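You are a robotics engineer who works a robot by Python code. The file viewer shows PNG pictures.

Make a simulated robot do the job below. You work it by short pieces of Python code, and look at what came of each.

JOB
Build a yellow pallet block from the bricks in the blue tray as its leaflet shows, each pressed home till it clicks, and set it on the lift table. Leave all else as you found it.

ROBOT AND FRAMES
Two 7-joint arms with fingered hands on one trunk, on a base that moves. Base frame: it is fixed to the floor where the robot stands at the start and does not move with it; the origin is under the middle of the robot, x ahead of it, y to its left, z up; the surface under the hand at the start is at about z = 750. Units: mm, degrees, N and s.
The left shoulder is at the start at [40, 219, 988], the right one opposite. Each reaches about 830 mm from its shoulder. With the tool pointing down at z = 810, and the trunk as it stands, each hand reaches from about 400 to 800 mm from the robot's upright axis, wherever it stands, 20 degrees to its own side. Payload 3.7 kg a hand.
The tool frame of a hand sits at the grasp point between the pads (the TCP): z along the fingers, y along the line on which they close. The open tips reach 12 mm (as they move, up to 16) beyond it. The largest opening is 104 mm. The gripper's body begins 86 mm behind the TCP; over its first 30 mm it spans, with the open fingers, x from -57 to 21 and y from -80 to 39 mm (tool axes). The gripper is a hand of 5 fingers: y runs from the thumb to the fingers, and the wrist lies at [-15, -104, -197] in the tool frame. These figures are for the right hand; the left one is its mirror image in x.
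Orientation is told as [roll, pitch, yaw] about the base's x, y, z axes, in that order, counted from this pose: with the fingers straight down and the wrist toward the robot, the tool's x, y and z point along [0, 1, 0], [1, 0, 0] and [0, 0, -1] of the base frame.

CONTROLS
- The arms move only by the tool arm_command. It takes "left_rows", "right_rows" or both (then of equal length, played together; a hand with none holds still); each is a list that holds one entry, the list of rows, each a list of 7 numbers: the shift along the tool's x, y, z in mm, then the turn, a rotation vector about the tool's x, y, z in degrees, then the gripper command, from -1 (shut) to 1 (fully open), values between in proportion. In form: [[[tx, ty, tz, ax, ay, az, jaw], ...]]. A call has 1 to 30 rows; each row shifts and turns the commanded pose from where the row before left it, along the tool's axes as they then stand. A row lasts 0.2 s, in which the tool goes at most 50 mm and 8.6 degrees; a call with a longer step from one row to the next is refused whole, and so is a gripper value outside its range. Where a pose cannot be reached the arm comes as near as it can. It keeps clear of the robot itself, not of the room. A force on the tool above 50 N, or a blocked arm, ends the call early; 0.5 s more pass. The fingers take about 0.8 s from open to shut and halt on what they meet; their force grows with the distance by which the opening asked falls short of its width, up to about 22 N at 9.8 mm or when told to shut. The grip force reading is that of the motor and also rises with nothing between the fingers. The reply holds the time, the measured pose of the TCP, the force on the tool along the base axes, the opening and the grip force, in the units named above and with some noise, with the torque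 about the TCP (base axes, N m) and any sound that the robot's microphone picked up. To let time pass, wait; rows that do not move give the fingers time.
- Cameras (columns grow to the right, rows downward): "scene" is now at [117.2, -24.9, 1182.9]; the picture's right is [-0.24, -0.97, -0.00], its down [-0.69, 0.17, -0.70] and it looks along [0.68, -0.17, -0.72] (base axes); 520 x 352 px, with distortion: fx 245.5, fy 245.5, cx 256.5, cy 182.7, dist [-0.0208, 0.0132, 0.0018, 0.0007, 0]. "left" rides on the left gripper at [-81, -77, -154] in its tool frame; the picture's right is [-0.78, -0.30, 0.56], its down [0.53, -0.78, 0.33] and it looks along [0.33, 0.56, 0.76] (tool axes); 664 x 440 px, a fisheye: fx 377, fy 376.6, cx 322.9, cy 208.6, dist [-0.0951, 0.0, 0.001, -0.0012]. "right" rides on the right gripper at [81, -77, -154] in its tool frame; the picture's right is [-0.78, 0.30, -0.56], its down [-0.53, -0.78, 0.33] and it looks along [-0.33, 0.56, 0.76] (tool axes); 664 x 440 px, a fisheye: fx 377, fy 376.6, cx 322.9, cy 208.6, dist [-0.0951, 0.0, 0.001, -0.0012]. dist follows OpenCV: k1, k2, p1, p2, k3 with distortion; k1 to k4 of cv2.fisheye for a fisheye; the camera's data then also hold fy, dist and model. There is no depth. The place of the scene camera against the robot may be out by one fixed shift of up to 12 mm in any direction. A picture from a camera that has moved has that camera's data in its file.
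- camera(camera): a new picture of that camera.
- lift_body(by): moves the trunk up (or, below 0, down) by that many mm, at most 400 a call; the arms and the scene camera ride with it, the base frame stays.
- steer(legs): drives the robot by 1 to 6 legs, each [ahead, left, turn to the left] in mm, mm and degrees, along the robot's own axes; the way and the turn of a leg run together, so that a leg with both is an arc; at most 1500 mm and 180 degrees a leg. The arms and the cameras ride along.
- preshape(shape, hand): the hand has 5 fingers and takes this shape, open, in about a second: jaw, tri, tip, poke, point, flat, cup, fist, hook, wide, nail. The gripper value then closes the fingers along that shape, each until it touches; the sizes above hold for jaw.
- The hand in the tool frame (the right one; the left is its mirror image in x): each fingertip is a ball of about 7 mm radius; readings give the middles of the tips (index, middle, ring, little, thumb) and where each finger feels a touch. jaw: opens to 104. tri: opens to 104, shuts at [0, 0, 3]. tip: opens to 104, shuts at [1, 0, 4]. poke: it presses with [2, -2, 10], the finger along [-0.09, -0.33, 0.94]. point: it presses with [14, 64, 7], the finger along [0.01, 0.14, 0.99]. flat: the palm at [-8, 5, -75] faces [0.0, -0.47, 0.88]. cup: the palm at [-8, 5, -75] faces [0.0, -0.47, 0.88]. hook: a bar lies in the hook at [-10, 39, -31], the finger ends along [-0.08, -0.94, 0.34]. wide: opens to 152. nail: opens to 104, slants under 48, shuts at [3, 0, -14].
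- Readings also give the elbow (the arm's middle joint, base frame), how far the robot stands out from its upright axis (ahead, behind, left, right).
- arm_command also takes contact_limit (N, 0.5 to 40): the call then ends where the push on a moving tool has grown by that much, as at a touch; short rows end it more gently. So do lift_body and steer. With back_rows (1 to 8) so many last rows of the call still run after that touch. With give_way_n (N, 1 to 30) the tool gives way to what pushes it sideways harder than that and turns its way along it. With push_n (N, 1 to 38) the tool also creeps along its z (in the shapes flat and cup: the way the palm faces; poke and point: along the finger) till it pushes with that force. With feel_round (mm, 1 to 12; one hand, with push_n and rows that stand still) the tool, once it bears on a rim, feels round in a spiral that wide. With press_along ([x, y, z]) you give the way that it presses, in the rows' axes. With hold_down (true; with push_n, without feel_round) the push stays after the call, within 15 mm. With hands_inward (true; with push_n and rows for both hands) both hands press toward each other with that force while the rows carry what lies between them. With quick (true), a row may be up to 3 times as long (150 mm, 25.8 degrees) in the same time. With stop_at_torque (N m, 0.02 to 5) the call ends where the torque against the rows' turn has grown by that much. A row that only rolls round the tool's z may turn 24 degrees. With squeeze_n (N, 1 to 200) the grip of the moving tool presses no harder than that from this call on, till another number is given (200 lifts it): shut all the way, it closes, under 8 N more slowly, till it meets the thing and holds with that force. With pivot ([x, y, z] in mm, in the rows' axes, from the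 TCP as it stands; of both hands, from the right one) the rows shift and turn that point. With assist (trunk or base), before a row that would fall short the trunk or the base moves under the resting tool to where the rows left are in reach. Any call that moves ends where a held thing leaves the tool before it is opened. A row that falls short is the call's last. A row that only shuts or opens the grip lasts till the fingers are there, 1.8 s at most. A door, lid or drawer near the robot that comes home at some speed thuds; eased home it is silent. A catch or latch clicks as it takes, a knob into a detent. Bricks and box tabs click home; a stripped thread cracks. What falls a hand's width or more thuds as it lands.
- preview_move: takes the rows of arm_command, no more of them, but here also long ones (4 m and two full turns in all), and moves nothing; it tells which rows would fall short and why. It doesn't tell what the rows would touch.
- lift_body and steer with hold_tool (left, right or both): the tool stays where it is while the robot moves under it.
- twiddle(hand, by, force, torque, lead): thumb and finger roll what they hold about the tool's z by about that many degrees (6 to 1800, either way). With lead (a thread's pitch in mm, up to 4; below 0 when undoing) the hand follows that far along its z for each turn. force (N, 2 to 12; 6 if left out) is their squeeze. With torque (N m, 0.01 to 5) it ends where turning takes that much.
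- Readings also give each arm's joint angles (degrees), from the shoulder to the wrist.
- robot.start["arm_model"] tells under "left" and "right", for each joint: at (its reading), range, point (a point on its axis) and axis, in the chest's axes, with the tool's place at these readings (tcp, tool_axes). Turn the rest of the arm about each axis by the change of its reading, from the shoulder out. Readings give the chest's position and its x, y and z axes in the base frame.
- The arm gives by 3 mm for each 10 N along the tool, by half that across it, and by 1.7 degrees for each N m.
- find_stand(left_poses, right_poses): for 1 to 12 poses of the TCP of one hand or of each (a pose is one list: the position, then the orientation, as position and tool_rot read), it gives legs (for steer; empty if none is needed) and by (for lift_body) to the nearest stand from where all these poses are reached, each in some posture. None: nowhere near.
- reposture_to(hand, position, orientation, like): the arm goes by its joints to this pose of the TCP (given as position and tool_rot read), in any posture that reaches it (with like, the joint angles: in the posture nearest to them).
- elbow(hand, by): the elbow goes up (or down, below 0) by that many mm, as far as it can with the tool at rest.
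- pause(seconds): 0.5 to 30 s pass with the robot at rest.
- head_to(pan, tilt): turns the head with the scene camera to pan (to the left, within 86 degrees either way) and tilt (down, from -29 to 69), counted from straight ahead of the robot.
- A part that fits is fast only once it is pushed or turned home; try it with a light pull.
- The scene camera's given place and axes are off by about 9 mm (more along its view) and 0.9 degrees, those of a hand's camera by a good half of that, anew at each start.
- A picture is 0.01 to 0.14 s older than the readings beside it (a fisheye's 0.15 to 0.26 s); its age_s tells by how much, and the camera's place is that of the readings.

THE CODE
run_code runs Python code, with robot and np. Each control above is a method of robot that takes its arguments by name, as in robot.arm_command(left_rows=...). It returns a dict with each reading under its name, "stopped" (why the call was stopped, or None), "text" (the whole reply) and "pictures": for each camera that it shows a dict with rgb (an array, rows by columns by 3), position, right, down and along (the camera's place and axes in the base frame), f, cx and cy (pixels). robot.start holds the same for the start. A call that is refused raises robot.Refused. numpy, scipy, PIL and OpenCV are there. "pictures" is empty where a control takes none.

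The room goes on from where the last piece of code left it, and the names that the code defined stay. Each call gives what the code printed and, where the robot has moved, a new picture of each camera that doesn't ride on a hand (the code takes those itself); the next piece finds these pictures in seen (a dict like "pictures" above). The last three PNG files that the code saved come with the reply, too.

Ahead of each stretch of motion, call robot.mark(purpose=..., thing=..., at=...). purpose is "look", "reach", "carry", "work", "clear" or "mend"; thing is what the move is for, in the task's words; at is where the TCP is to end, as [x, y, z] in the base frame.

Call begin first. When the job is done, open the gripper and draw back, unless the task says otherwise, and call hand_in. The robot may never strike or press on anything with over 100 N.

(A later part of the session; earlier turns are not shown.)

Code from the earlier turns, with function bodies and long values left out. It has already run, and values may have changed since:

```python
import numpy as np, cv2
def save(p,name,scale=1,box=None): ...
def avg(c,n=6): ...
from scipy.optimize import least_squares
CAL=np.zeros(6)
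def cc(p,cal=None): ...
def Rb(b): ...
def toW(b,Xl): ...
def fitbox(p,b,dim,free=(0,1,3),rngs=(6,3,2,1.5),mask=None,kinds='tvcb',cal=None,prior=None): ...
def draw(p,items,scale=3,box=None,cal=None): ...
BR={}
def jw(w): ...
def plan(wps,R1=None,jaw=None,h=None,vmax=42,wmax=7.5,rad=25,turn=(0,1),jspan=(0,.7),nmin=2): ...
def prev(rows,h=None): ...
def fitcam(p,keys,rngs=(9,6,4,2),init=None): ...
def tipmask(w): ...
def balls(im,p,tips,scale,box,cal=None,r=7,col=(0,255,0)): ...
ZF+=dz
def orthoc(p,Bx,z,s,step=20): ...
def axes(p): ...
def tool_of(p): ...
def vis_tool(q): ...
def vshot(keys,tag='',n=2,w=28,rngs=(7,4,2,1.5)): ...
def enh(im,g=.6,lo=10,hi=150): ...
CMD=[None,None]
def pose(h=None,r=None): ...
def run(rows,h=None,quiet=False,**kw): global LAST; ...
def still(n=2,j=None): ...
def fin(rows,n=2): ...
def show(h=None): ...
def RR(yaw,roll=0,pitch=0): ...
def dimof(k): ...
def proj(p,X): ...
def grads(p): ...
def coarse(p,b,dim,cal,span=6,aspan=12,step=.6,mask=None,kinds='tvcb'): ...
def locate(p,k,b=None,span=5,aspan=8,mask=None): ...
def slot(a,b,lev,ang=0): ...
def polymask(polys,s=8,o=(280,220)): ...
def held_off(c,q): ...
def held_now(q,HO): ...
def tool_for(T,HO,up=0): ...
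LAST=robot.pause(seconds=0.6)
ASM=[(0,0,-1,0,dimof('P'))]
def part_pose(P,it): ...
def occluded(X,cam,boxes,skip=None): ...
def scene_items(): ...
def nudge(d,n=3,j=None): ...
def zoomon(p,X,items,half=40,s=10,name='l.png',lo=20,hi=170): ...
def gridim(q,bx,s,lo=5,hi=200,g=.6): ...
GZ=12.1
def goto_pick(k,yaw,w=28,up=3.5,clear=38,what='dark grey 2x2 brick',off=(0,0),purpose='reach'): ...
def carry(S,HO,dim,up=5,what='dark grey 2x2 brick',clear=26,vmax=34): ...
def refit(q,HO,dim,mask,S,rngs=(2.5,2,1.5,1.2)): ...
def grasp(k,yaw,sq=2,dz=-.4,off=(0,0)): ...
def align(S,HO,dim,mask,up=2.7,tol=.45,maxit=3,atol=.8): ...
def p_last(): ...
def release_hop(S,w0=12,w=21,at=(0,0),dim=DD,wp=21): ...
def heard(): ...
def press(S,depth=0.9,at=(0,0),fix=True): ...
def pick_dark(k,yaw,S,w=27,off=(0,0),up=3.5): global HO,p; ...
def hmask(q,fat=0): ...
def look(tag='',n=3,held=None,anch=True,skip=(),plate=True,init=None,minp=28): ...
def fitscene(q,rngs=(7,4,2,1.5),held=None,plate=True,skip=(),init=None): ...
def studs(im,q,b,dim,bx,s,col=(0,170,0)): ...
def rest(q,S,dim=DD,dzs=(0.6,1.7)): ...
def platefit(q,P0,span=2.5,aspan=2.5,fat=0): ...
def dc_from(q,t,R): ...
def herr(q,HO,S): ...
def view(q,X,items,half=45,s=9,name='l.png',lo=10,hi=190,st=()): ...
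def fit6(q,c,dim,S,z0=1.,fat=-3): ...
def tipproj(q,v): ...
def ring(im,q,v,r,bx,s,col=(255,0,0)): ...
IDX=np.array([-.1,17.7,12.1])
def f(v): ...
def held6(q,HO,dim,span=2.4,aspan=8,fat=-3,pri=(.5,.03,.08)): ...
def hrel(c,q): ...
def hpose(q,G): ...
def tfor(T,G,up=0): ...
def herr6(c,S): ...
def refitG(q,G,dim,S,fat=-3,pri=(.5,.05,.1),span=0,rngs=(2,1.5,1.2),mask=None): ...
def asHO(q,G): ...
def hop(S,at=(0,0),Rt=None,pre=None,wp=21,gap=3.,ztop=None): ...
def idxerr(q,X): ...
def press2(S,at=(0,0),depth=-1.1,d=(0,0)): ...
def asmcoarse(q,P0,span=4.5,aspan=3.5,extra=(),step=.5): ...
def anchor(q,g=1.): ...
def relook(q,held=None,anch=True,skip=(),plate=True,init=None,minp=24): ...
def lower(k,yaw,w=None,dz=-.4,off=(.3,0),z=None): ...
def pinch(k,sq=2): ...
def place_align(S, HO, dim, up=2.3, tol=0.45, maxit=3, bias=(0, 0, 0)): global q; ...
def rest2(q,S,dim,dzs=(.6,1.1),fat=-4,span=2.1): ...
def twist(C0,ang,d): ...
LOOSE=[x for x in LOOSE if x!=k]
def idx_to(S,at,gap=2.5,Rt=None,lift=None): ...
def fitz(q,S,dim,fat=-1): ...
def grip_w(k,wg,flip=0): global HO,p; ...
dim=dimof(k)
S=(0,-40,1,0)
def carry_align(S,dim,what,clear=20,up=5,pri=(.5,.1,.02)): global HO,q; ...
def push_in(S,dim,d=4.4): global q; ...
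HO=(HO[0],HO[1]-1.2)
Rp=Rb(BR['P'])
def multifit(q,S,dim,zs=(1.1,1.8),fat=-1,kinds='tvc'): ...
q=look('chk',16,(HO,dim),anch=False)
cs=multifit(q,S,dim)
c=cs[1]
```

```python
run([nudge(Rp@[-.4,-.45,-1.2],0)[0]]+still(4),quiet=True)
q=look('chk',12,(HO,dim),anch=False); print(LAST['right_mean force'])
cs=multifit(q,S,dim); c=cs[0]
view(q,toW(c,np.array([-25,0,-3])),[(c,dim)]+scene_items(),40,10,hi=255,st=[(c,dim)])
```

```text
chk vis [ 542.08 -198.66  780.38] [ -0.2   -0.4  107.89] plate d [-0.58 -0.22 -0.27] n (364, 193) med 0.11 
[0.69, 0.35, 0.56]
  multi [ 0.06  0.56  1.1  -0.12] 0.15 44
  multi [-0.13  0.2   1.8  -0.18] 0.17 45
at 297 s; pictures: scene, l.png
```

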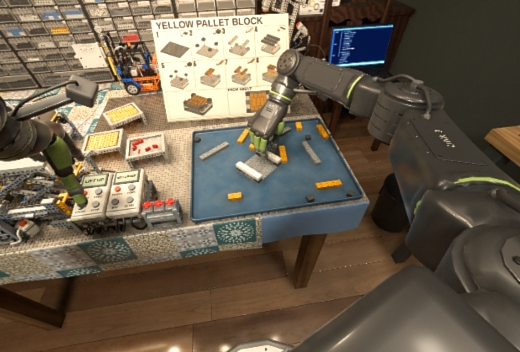

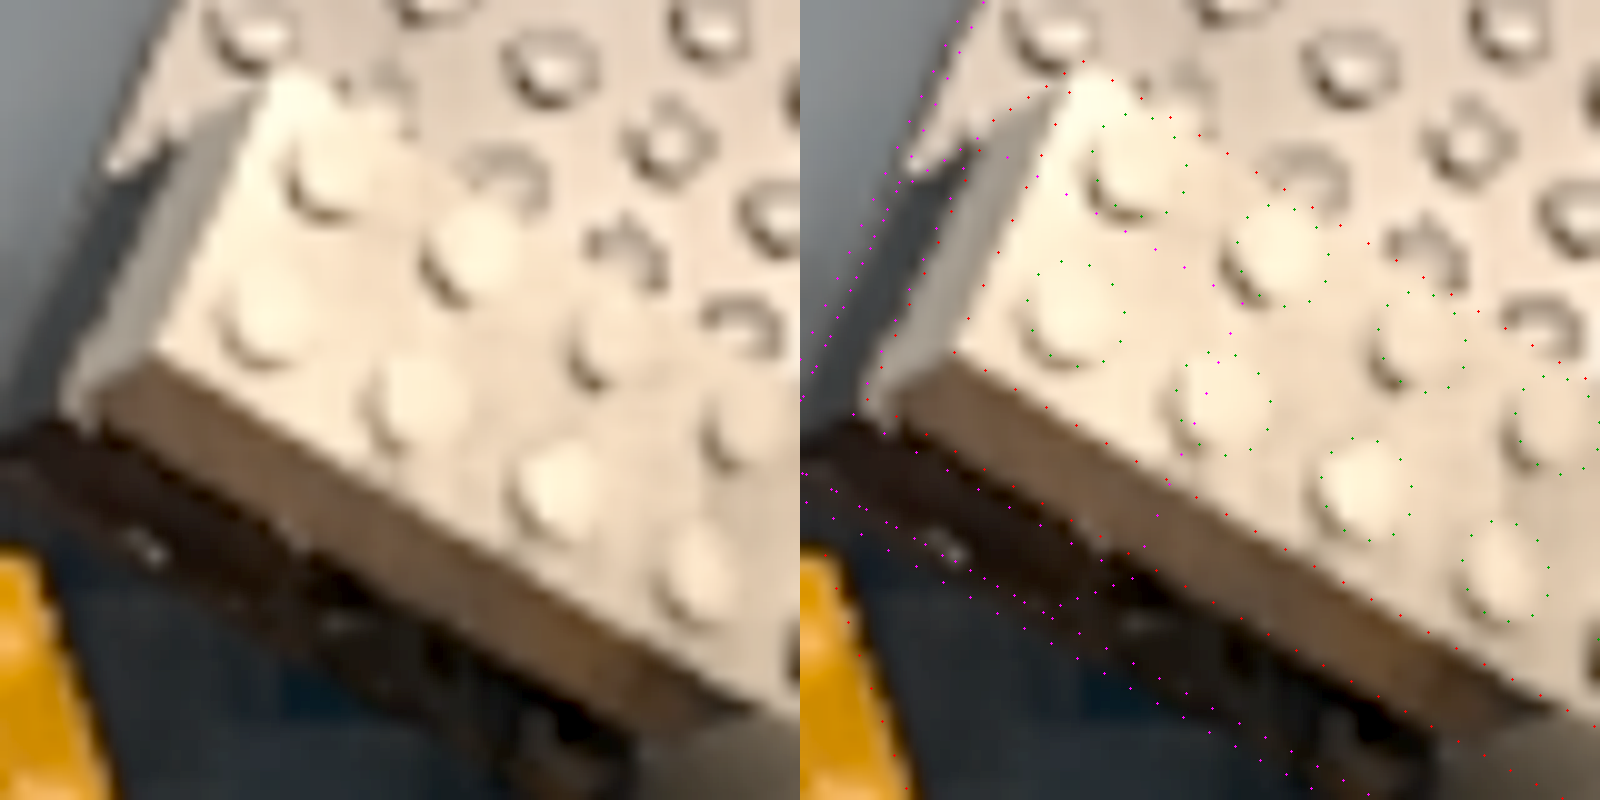

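```python
robot.mark(purpose='work',thing='white 2x10 brick',at=[548,-215,777])
q=hop(S,at=(0,0),pre=[(.6,21)])
cs=multifit(q,S,dim,(1.1,)); c=cs[0]
X=toW(slot(*S),np.array([0,0,9.6])); print(idxerr(q,X).round(2))
er=herr6(c,S)
if abs(er[:2]).max()<.75 and abs(er[3])<.7:
    d=(X-(CMD[0]+CMD[1]@IDX))[:2]
    ok=press2(S,d=d,depth=-3.3); print(ok)
    q=look('pressed',8,anch=False); c=fitz(q,S,dim)
view(q,c,[(c,dim)]+scene_items(),90,4.4,hi=255)
```

```text
t 298.9 p [545.6, -213.2, 795.6] [0.0, -0.6, 108.2] F [0.6, 0.4, -0.5] T [-0.01, -0.02, 0.01] w 21.0 g 0.0 idx [0.0, 18.3, 4.0] th [-0.3, -18.0, 3.2]   {'mean force': [-0.05, 0.01, 0.08]}
hop vis [ 546.84 -215.46  795.27] [ -0.2   -0.46 107.87] plate d [ 0.93 -1.78  0.53] n (407, 251) med 0.11   vis-cmd [-0.58 -0.05  0.59] [ 0.07  0.02 -0.01]
  multi [ 0.08  0.36  1.1  -0.06] 0.12 70
[-1.25  2.13  5.31]
t 301.2 p [545.0, -214.3, 786.3] [-0.4, -1.2, 108.1] F [-0.8, -2.8, 25.1] T [0.34, 0.23, 0.02] w 19.6 g 0.0 idx [0.1, 15.4, 3.0] th [-0.3, -18.0, 3.2]  ['heard: click'] {'mean force': [-0.86, -1.13, 24.23], 'touch': [[3.1, 16.9, 11.1], None, None, None, None]}
True
pressed vis [ 547.85 -215.5   788.7 ] [ -0.61  -0.94 107.88] plate d [-0.06 -0.17  0.05] n (410, 266) med 0.11 
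  fitz z 0.37 tilt [-0.11  0.14] e 0.14 109
at 301 s; pictures: scene, l.png
```

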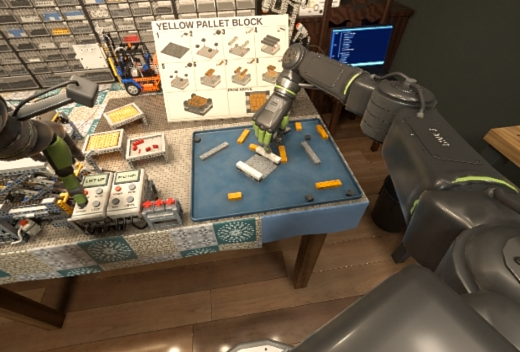

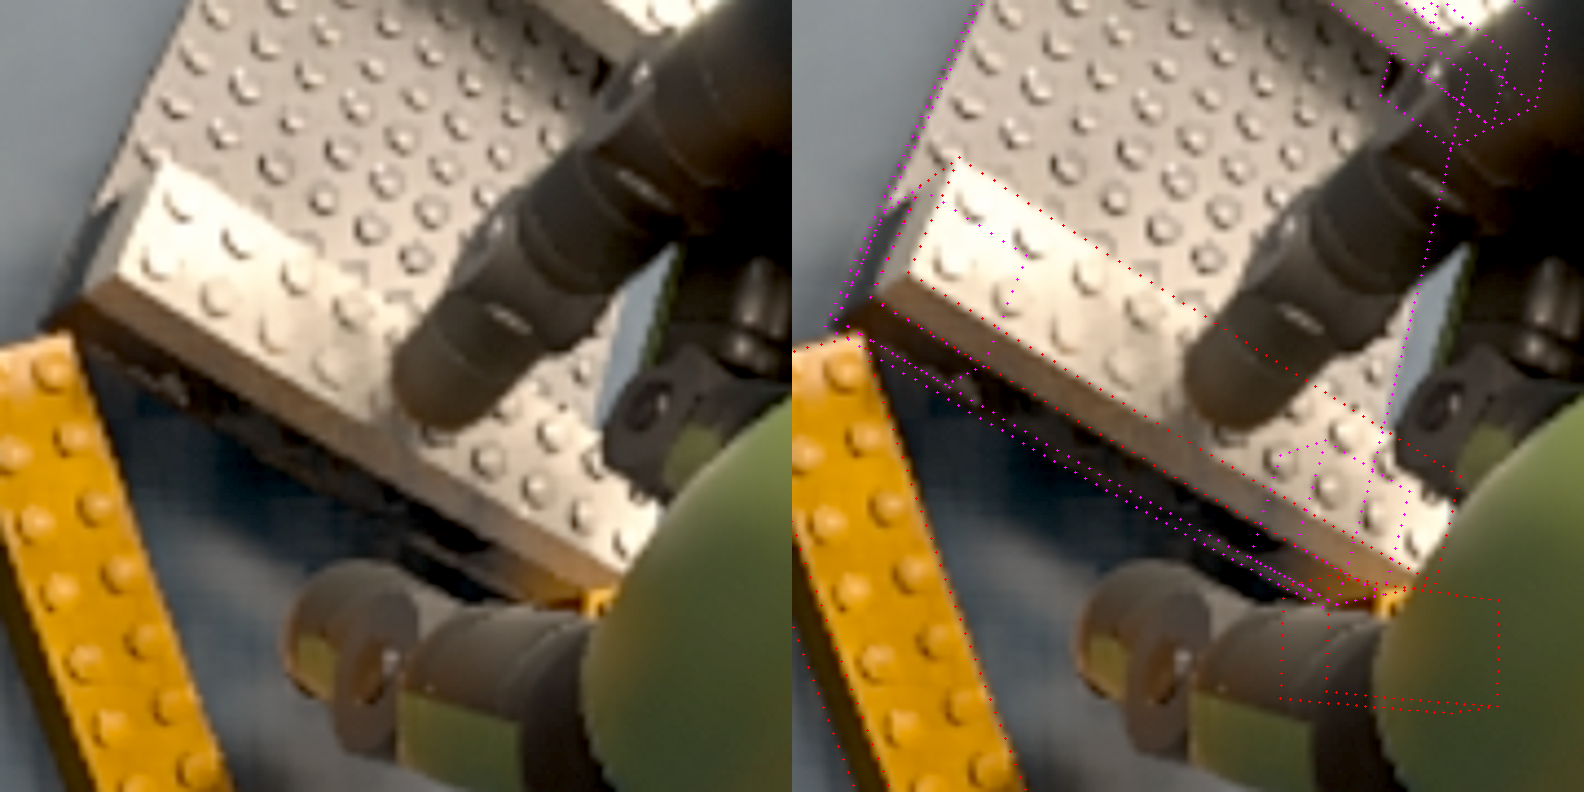

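```python
ASM.append((0,-40,1,0,dimof('W2')))
k='G2'; dim=dimof(k)
p=goto_pick(k,8,w=26,off=(0,.7),what='grey 2x12 brick',clear=42)
lower(k,BR[k][3]+89.3,dz=-.7,off=(.3,0))
print(LAST['right_mean force'])
c=grip_w(k,11.5)
```

```text
t 307.9 p [614.2, -282.7, 769.9] [-0.2, 0.5, 8.2] F [0.2, 0.1, 0.1] T [-0.03, 0.02, 0.01] w 25.4 g 0.2 idx [-0.5, 19.7, 3.9] th [0.6, -20.3, 3.5]   {'mean force': [0.0, -0.1, -0.13]}
at G2 vis [ 613.94 -287.02  770.83] [-0.29  0.67  7.88] plate d [ 2.07  4.97 -0.01] n (282, 138) med 0.11   vis-cmd [-1.88 -1.98 -0.37] [-0.38  0.62 -0.12]
G2 at [ 615.85 -284.93  755.6   -81.49] moved [ 0.08 -0.18 -0.05] score 8.8 err 0.09 n 122
[-0.07, -0.18, 0.21]
t 311.1 p [615.6, -282.8, 766.7] [-0.2, -0.2, 8.3] F [-0.1, 0.0, -0.5] T [-0.02, 0.02, 0.05] w 14.0 g 5.6 idx [0.7, 13.1, 3.5] th [0.2, -12.8, 2.0]   {'mean force': [-0.04, 0.23, 0.03], 'touch': [[1.5, 8.4, 4.0], None, None, None, [0.1, -8.0, 4.0]]}
g vis [ 615.11 -285.94  768.27] [-0.17  0.01  7.89] plate d [-0.48  1.31  0.17] n (293, 139) med 0.10 
grip [ 1.19  0.35 12.67] -88.4 0.16 91
at 311 s; pictures: scene, r.png
```

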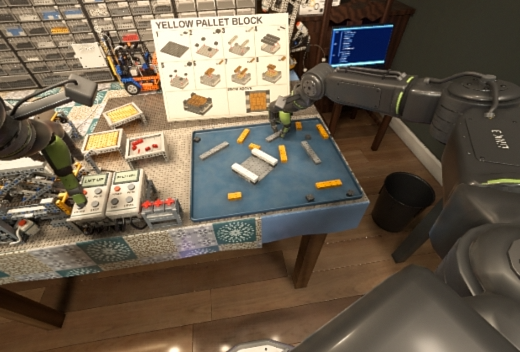

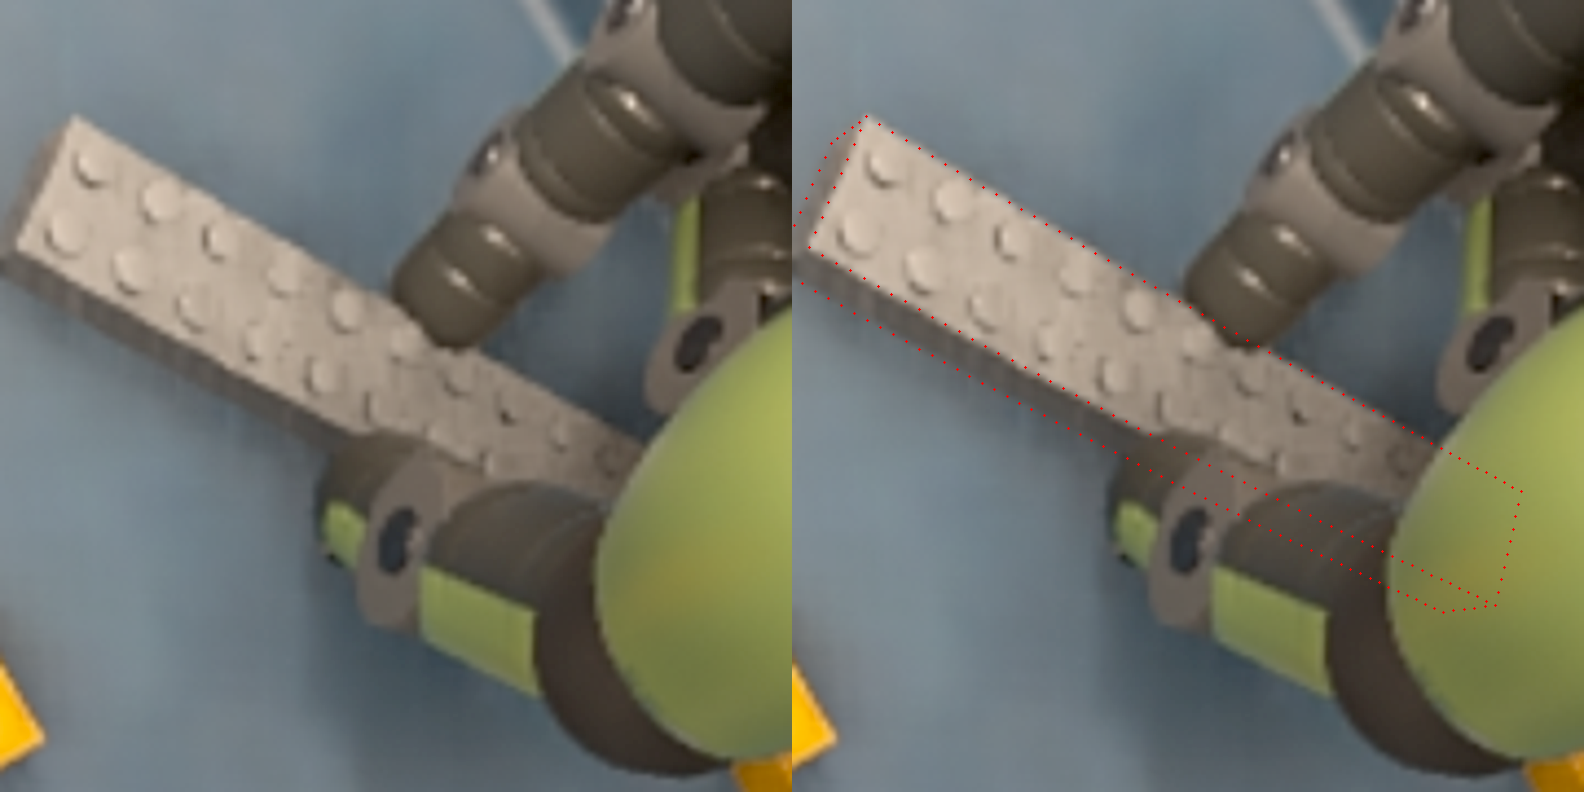

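```python
S=(0,0,2,-90)
c=carry_align(S,dim,'grey 2x12 brick')
```

```text
t 312.3 p [609.1, -273.2, 806.4] [0.2, -0.2, 9.4] F [0.6, 0.4, -0.2] T [-0.02, 0.04, 0.01] w 8.7 g 0.0 idx [0.7, 13.1, 3.5] th [0.0, -13.5, 3.4] STOP:stopped in row 4 (right hand): the held thing left the tool; the commanded pose is now the measured one ['stopped in row 4 (right hand): the held thing left the tool; the commanded pose is now the measured one'] 
hover vis [ 608.44 -277.51  809.37] [-0.15 -0.06  8.9 ] plate d [-0.55  1.75 -0.14] n (385, 189) med 0.11   vis-cmd [  76.17 -120.22   13.7 ] [-0.14 -0.09 -8.13]
at 312 s; pictures: scene
```

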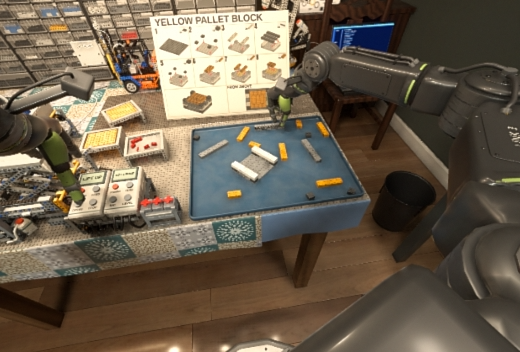

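```python
t,R=vis_tool(q); CMD[0],CMD[1]=t.copy(),R.copy()
save(draw(q,scene_items(),2,None,CAL+q['dc']),'r.png')
s2=avg('scene',8); save(s2,'l.png',8,(220,100,340,190))
print(LAST['text'][-600:])
```

```text
, -57.6], [-35.9, -8.3, -64.2], [0.0, -13.5, 3.4]]
right_joint angles: [84.9, 63.3, -88.8, 78.9, 83.6, -49.2, 8.0]
right_elbow: [221.7, -362.6, 1022.2]
right joints allow a turn about the tool's z of: [140.0, -60.0]
trunk travel left (down, up): [-277.0, 194.0]
robot x, y, heading: [19.6, 133.8, -0.1]
stands out: [635.0, 408.0, 385.0, 557.0]
chest position: [23.0, 129.9, 1039.7]
chest axes: [[1.0, -0.0019, -0.0026], [0.0019, 1.0, 0.0019], [0.0026, -0.0019, 1.0]]
head pan, tilt: [-30.0, 48.1]
stopped in row 4 (right hand): the held thing left the tool; the commanded pose is now the measured one
at 312 s; pictures: r.png, l.png
```

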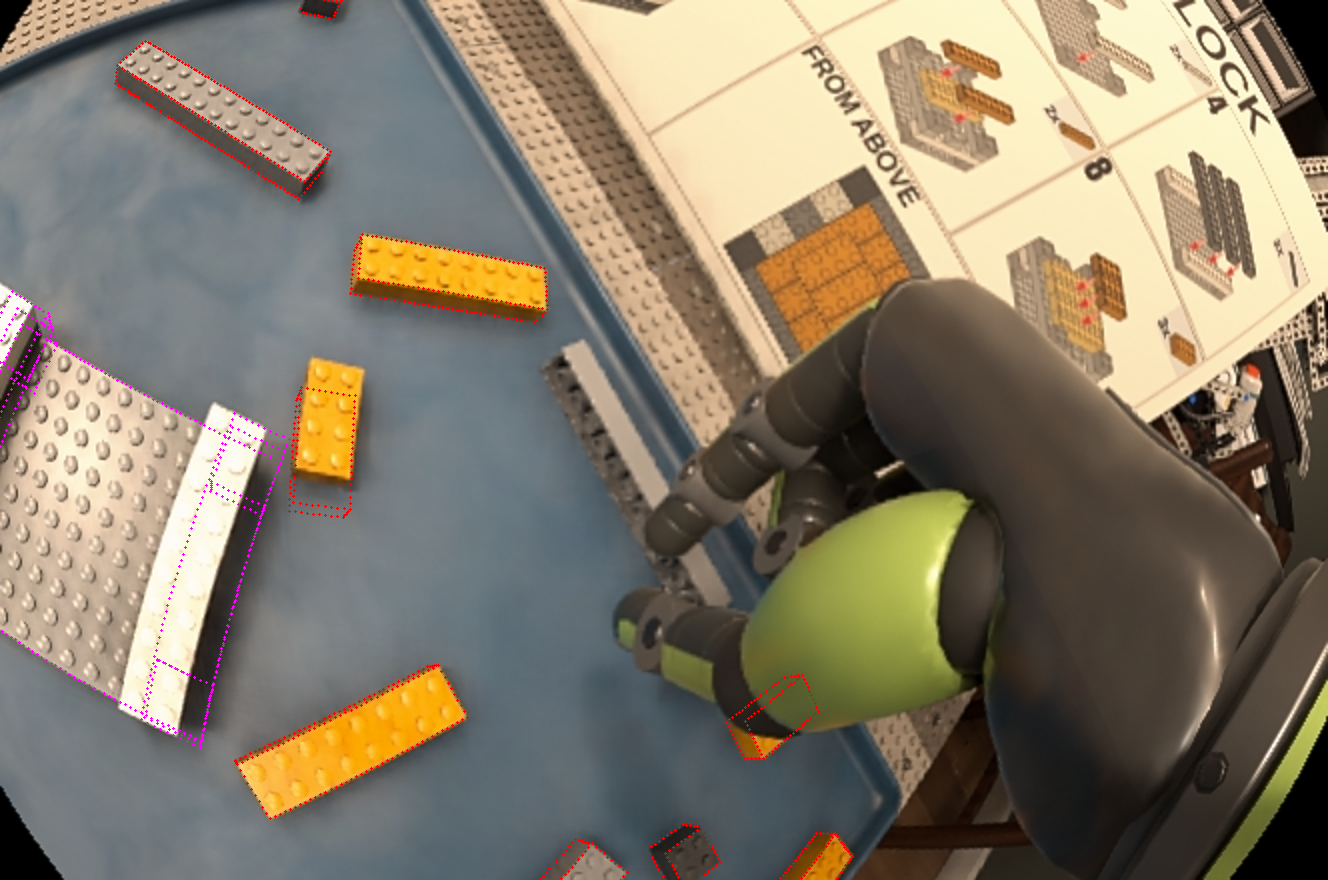

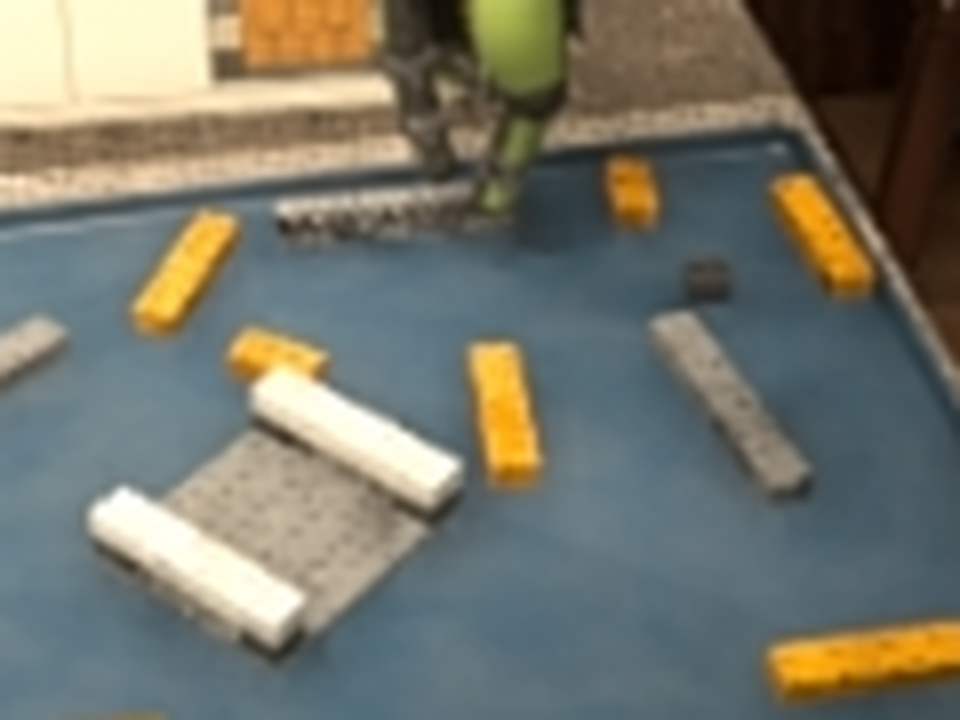

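```python
pc=cc(q,CAL+q['dc']); DS=(95.8,9.6,15.8)
def onzp(q,u,z): 
    pc=cc(q,CAL+q['dc']); s_=least_squares(lambda v:proj(pc,np.array([v[0],v[1],z]))-np.array(u),[600,-250]); return np.r_[s_.x,z]
A=onzp(q,(563/2,350/2),ZF+15.8); B=onzp(q,(705/2,603/2),ZF+15.8); A2=onzp(q,(585/2,340/2),ZF+15.8); print(A,B,A2)
u=(B-A)/np.linalg.norm(B-A); yw=np.degrees(np.arctan2(u[1],u[0])); C=(A+A2)/2+u*47.9
b=np.array([C[0],C[1],ZF,yw]); print(b)
c_,s=coarse(q,b,DS,CAL+q['dc'],3,3,.4,hmask(q,0)); c,e,n=fitbox(q,c_,DS,cal=CAL+q['dc'],rngs=(2,1.5,1.2),mask=hmask(q,0)); print(c,e,n); gs=c.copy()
for uu in [(640,380),(720,495),(560,250),(850,740)]: X=onzp(q,np.array(uu)/2,ZF+10); print('rim',X.round(1),(Rb(gs).T@(X-gs[:3])).round(1))
BR['yb']=locate(q,'yb',b=BR['yb']+[6.5,4.5,0,0],span=5,aspan=10,mask=hmask(q,0))
view(q,c,[(c,DS)],90,4.4,hi=255)
```

```text
[ 666.73164314 -230.27780261  771.4       ] [ 629.74627714 -311.90828547  771.4       ] [ 675.56257976 -233.92269908  771.4       ]
[ 651.37885474 -275.73081383  755.6        -114.37446157]
[ 651.87895786 -275.02032265  755.6        -113.85089325] 0.30146506677078677 107
rim [ 683.5 -257.7  765.6] [-28.6  21.9  10. ]
rim [ 669.8 -303.   765.6] [18.3 27.7 10. ]
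rim [ 702.6 -209.   765.6] [-80.9  19.7  10. ]
rim [ 623.9 -399.9  765.6] [125.5  24.9  10. ]
yb at [ 602.16 -190.08  755.6    31.37] moved [ 1.31 -0.13 -4.12] score 13.8 err 0.16 n 61
at 312 s; pictures: l.png
```

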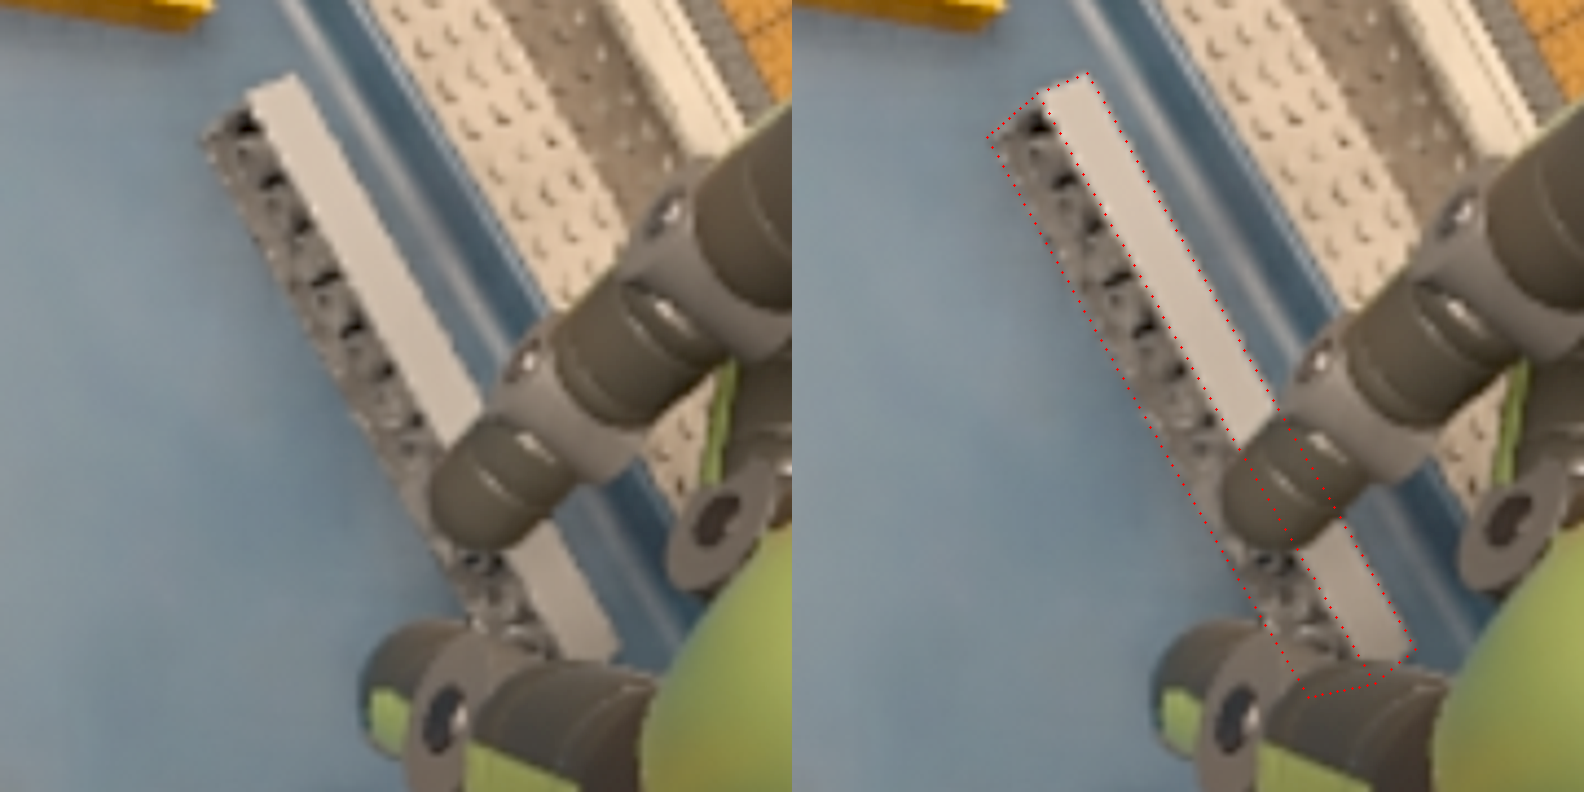

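```python
for uu in [(640,110),(770,350),(580,20)]: X=onzp(q,np.array(uu)/2,752); print('leaflet foot',X.round(1),(Rb(gs).T@(X-gs[:3])).round(1))
yw=gs[3]+90; R=RR(yw); w=44; ID=np.array([0,w/2+7.5,4.6])
Ci=toW(gs,np.array([0,17.,17.5])); tp=Ci-R@ID; print(tp)
robot.mark(purpose='mend',thing='fallen grey 2x12 brick',at=[round(x) for x in tp])
rows=fin(plan([tp+[0,0,24],tp],R,jw(w),rad=12,vmax=14,turn=(0,.75),jspan=(0,.5)),4); t=prev(rows)
```

```text
leaflet foot [ 817.8 -190.6  752. ] [-144.3  117.6   -3.6]
leaflet foot [ 756.2 -302.5  752. ] [-17.1 106.5  -3.6]
leaflet foot [ 844.4 -133.7  752. ] [-207.1  118.9   -3.6]
[ 640.44644717 -269.96584947  777.7       ]
preview: every row is in reach
right fingertips at the last pose, as now bent (base frame): [[653.0, -270.0, 772.0], [634.0, -273.0, 826.0], [624.0, -286.0, 833.0], [619.0, -296.0, 839.0], [628.0, -260.0, 772.0]]
at 312 s; pictures: scene
```

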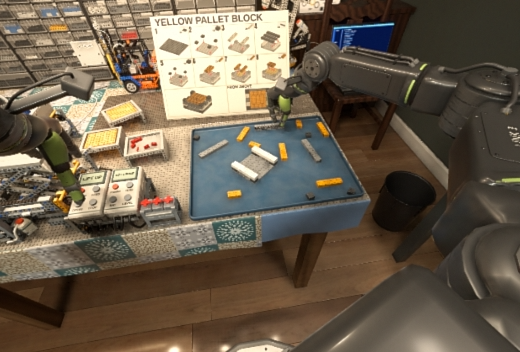

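```python
run(rows,quiet=True)
q=look('behind',6); t,Rt=vis_tool(q); print('index local',(Rb(gs).T@(t+Rt@(q['ft'][0]+[-.5,.6,.9])-gs[:3])).round(1))
tp2=toW(gs,np.array([0,-2.,18.]))-R@ID
run(fin(plan([tp2],vmax=4.5),4))
q=look('tipped',8)
b=np.r_[toW(gs,np.array([0,-13.5,0])),gs[3]]; BR['G2']=b
save(draw(q,scene_items()+[(b,dim)],2,None,CAL+q['dc']),'r.png')
```

```text
behind vis [ 641.57 -270.29  776.23] [  0.18   0.02 -23.72] plate d [-0.29  0.85  0.22] n (266, 63) med 0.11   vis-cmd [ 1.13 -0.33 -1.47] [ 0.17 -0.06  0.13]
index local [-0.2 18.8 15. ]
t 316.8 p [622.7, -257.9, 777.0] [0.3, -0.2, -23.3] F [0.1, -0.2, -0.9] T [0.0, -0.02, -0.01] w 41.9 g 0.0 idx [0.5, 29.5, 4.7] th [0.1, -29.5, 3.5]   {'mean force': [-0.07, 0.0, 0.22]}
tipped vis [ 623.19 -262.02  777.9 ] [  0.21   0.13 -23.69] plate d [-2.12  5.5  -0.92] n (328, 122) med 0.14   vis-cmd [ 0.12  0.27 -0.3 ] [0.11 0.08 0.06]
at 317 s; pictures: scene, r.png
```

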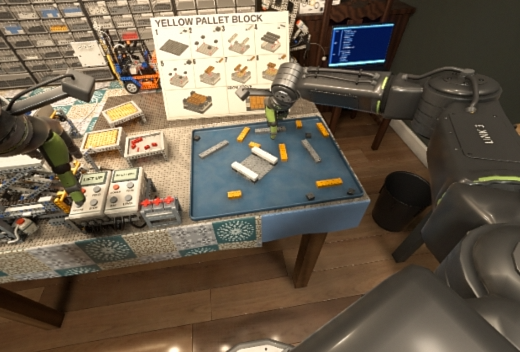

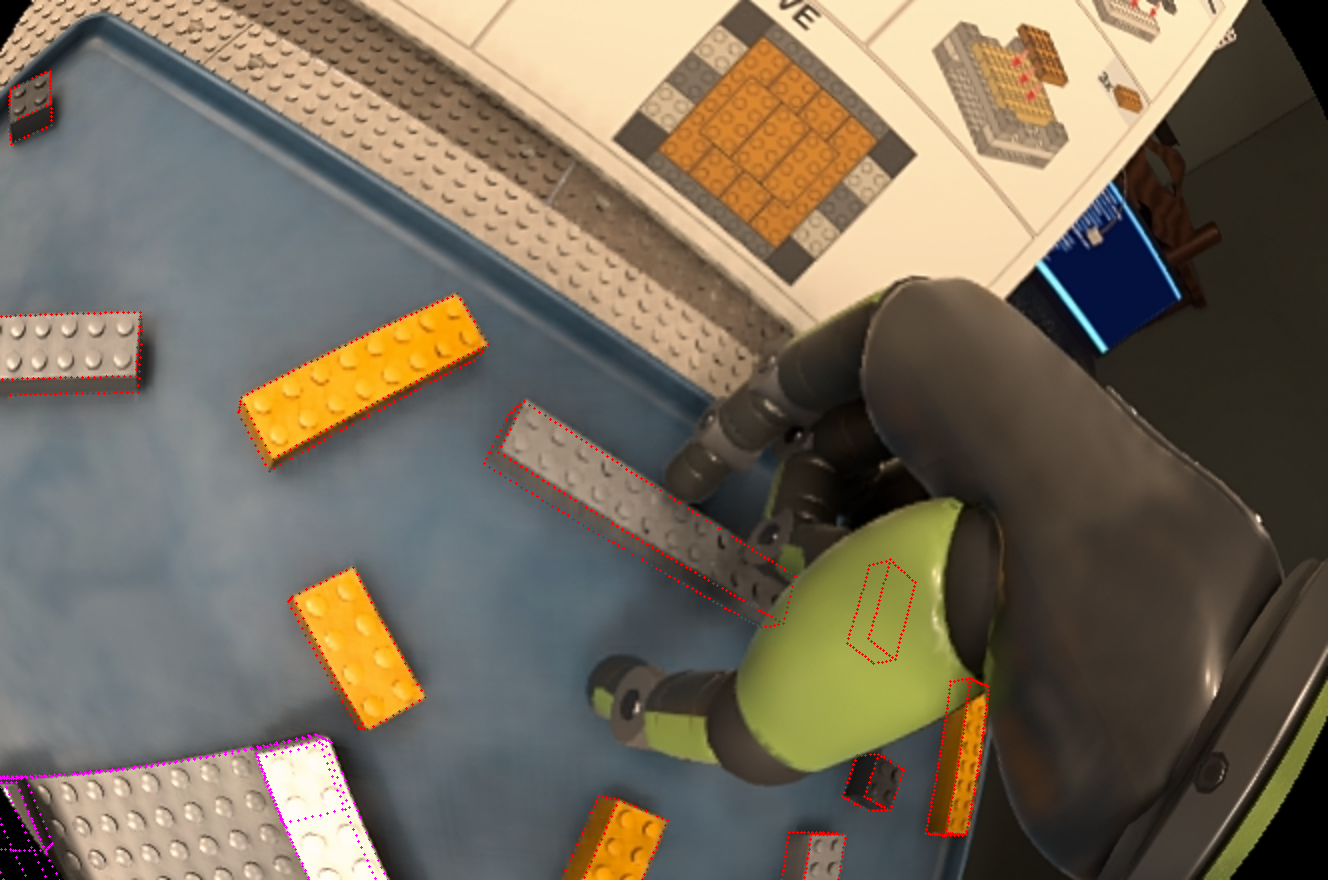

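```python
BR['G2']=b=locate(q,'G2',span=5,aspan=4,mask=hmask(q,0)); k='G2'; LOOSE.append(k)
R=RR(b[3]+89.3); tp=np.array([b[0],b[1],ZF+GZ-1.6])-R@np.array([.3,0,0])
robot.mark(purpose='reach',thing='grey 2x12 brick',at=[round(x) for x in tp])
run(fin(plan([tp+[0,0,9],tp],R,jw(26),rad=4,vmax=7,jspan=(.2,.7)),3))
c=grip_w(k,10.5)
```

```text
G2 at [ 640.29 -270.    755.6  -113.88] moved [ 0.76 -0.44 -0.03] score 8.4 err 0.10 n 132
t 319.1 p [641.3, -265.5, 766.5] [0.0, -0.4, -24.3] F [0.6, -0.1, 3.6] T [0.01, -0.01, 0.0] w 22.0 g 0.1 idx [-0.4, 19.8, 3.7] th [-0.2, -20.9, 2.5]   {'mean force': [0.03, 0.13, 2.81], 'touch': [[3.3, 22.1, 12.7], None, None, None, [3.4, -23.7, 11.9]]}
t 320.4 p [641.3, -266.0, 766.0] [-0.1, -0.4, -24.3] F [1.4, -1.4, 2.6] T [-0.03, -0.06, -0.05] w 12.6 g 6.6 idx [1.0, 11.8, 3.8] th [0.6, -14.1, 2.8]   {'mean force': [1.28, -0.39, 2.79], 'touch': [[1.2, 10.7, 5.7], None, None, None, [-0.1, -8.3, 3.3]]}
g vis [ 640.48 -270.16  767.25] [ -0.28  -0.37 -24.75] plate d [ 0.37 -0.18  0.82] n (241, 70) med 0.09 
grip [-0.19 -0.07 11.65] -88.5 0.13 90
at 320 s; pictures: scene, r.png
```

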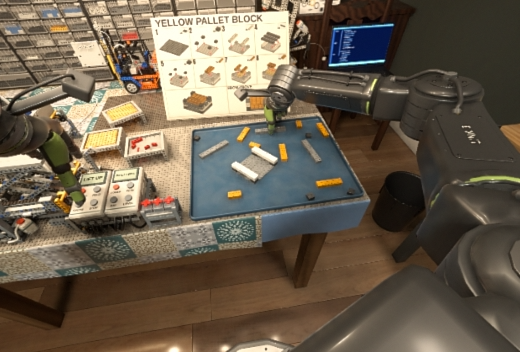

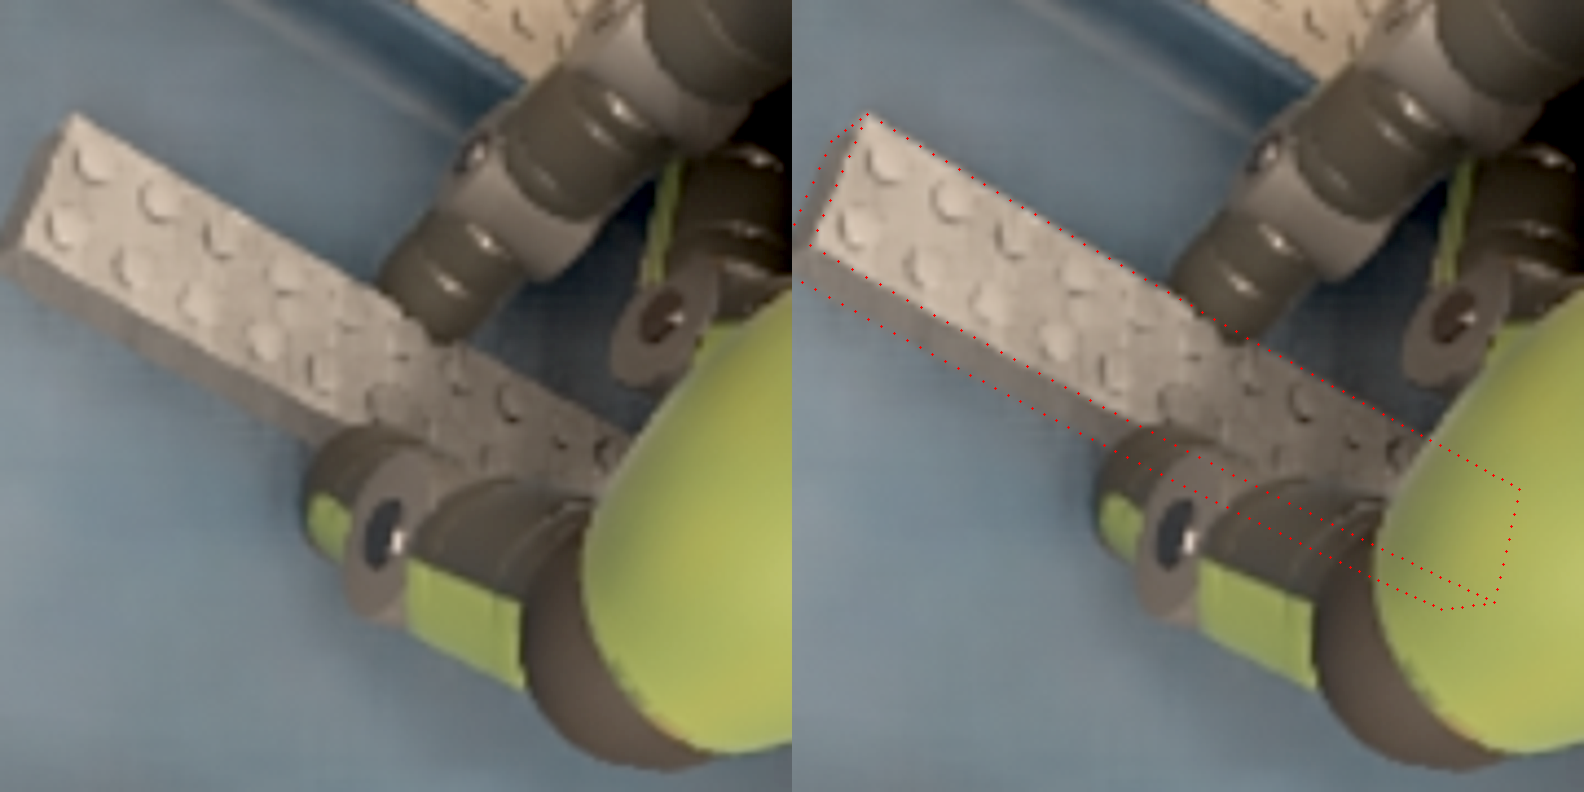

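```python
def lift_check(dim):
    run([nudge([0,0,3],0)[0],nudge([0,0,5],0)[0]]+still(1),quiet=True)
    t=LAST.get('right_touch'); print('lift g',LAST['right_gripper_force'],'w',LAST['right_gripper_width'],t,LAST['stopped'])
    return (not LAST['stopped']) and t is not None and t[0] is not None and t[4] is not None
if lift_check(dim):
    c=carry_align(S,dim,'grey 2x12 brick',clear=16)
```

```text
lift g 9.2 w 14.8 [[0.8, 6.8, 3.3], None, None, None, [0.4, -8.0, 3.1]] None
t 324.8 p [530.0, -142.9, 793.6] [-0.1, 0.0, 17.2] F [-0.1, -0.5, -1.0] T [0.01, 0.02, 0.02] w 13.9 g 8.1 idx [1.2, 12.7, 4.4] th [1.0, -13.9, 2.0]   {'mean force': [-0.16, -0.17, -0.27], 'touch': [[1.4, 8.2, 3.7], None, None, None, [1.2, -8.2, 1.5]]}
hover vis [ 531.4  -147.46  794.2 ] [-0.21 -0.   16.95] plate d [-0.05 -0.35  0.01] n (327, 362) med 0.12   vis-cmd [ 1.71  0.46 -0.45] [-0.21 -0.07 -0.13]
held [-0.21 -0.4  11.46] -90.3 tilt [-1.1 -0.8] e 0.16 n 79
[ 1.61  0.15  4.74 -1.96 -1.06 -0.79]
al vis [ 530.91 -148.66  791.63] [-0.17  0.04 18.94] plate d [ 0.02 -0.    0.01] n (320, 367) med 0.12   vis-cmd [ 0.98 -0.51 -0.53] [-0.17 -0.02  0.03]
   err [ 0.74 -0.82  2.17  0.02] [-0.03, 0.01, 0.01] 
al vis [ 530.07 -148.56  792.33] [-0.18  0.   18.93] plate d [-0.02  0.03 -0.02] n (320, 363) med 0.12   vis-cmd [ 0.13 -0.43  0.17] [-0.04 -0.04 -0.01]
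   err [-0.   -0.5   2.87  0.03] [0.04, 0.29, -0.06] 
held [-0.23 -0.42 11.56] -90.3 tilt [-1.7 -0.9] e 0.13 n 79
[-0.03 -0.51  2.77 -0.02 -1.71 -0.86]
at 327 s; pictures: scene, l.png
```

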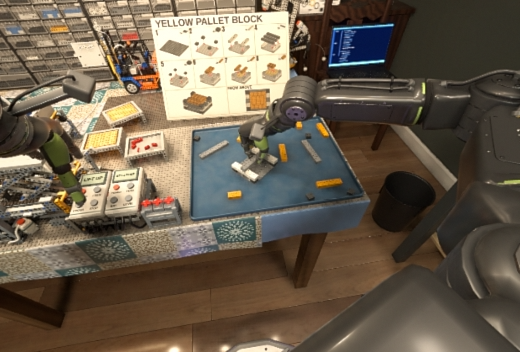

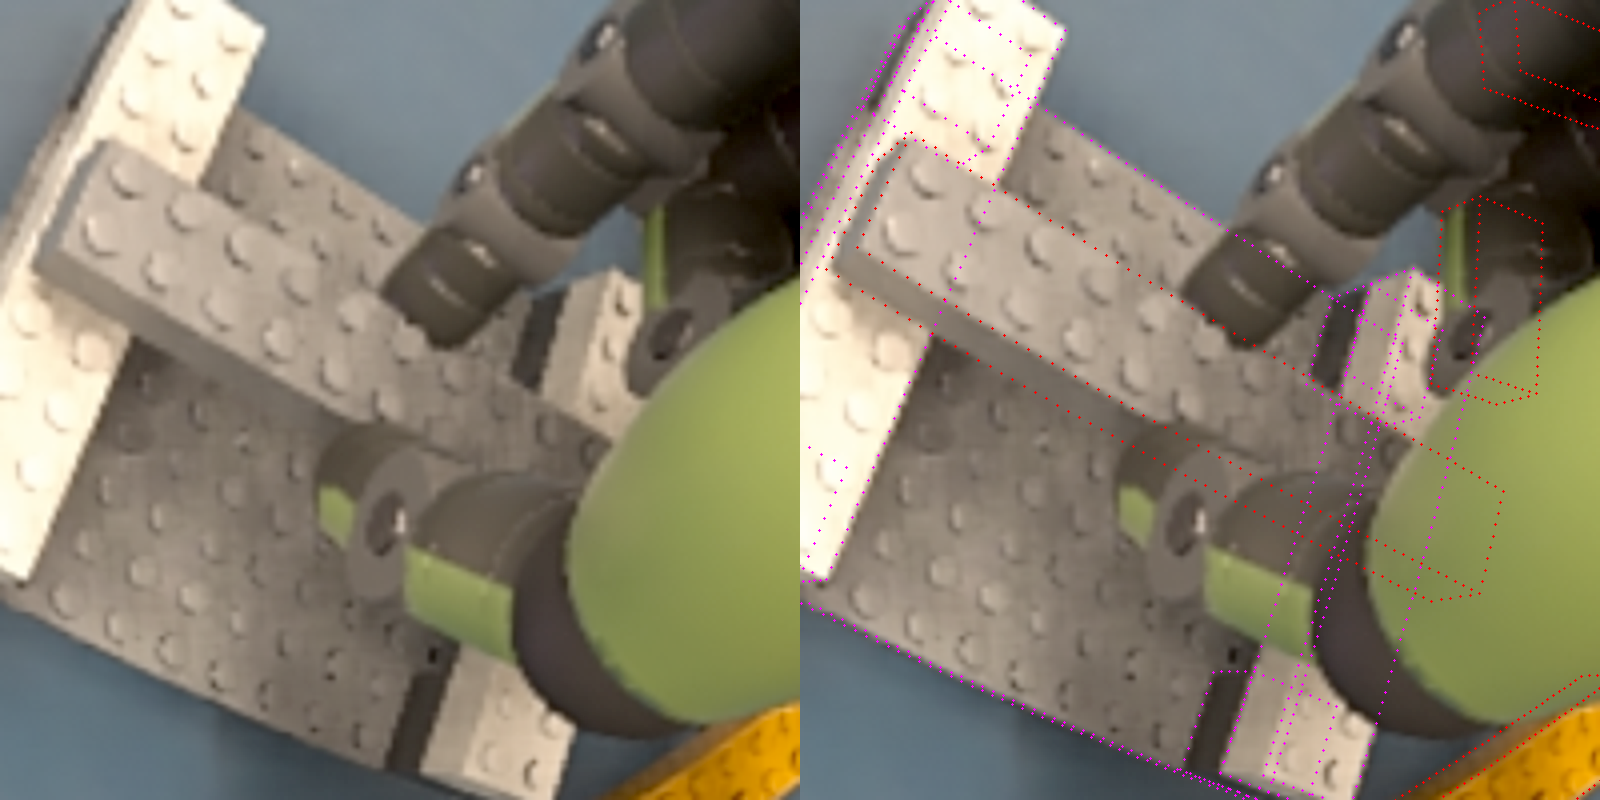

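```python
def set_down(S,dim,we=15,zc=.6,fat=-1):
    global q
    e=herr(q,HO,S); Rp=Rb(BR['P']); t=q['vt']
    res=Rp.T@(CMD[0]-t)          # part of the error that the command already makes up for
    d=np.array([-e[0]-res[0],-e[1]-res[1],0])*.8; dz=zc-e[2]-res[2]
    run([nudge(Rp@d+[0,0,dz*.5],0)[0],nudge([0,0,dz*.5],0)[0]]+still(2)+still(3,jw(we)),quiet=True)
    q=look('ease',10,(HO,dim),anch=False); print('F',LAST['right_mean force'],'hand err',herr(q,HO,S).round(2))
    cs=multifit(q,S,dim,fat=fat); view(q,cs[0],[(cs[0],dim)]+scene_items(),90,4.4,hi=255); return cs[0]
c=set_down(S,dim)
```

```text
ease vis [ 529.43 -147.95  789.57] [-0.16  0.05 18.93] plate d [ 0.   -0.02  0.  ] n (316, 354) med 0.13 
F [0.21, 0.13, 1.58] hand err [-0.42  0.3   0.06  0.01]
  multi [0.02 0.81 1.1  0.08] 0.13 63
  multi [-0.31 -0.97  1.8   0.07] 0.1 53
at 329 s; pictures: scene, l.png
```

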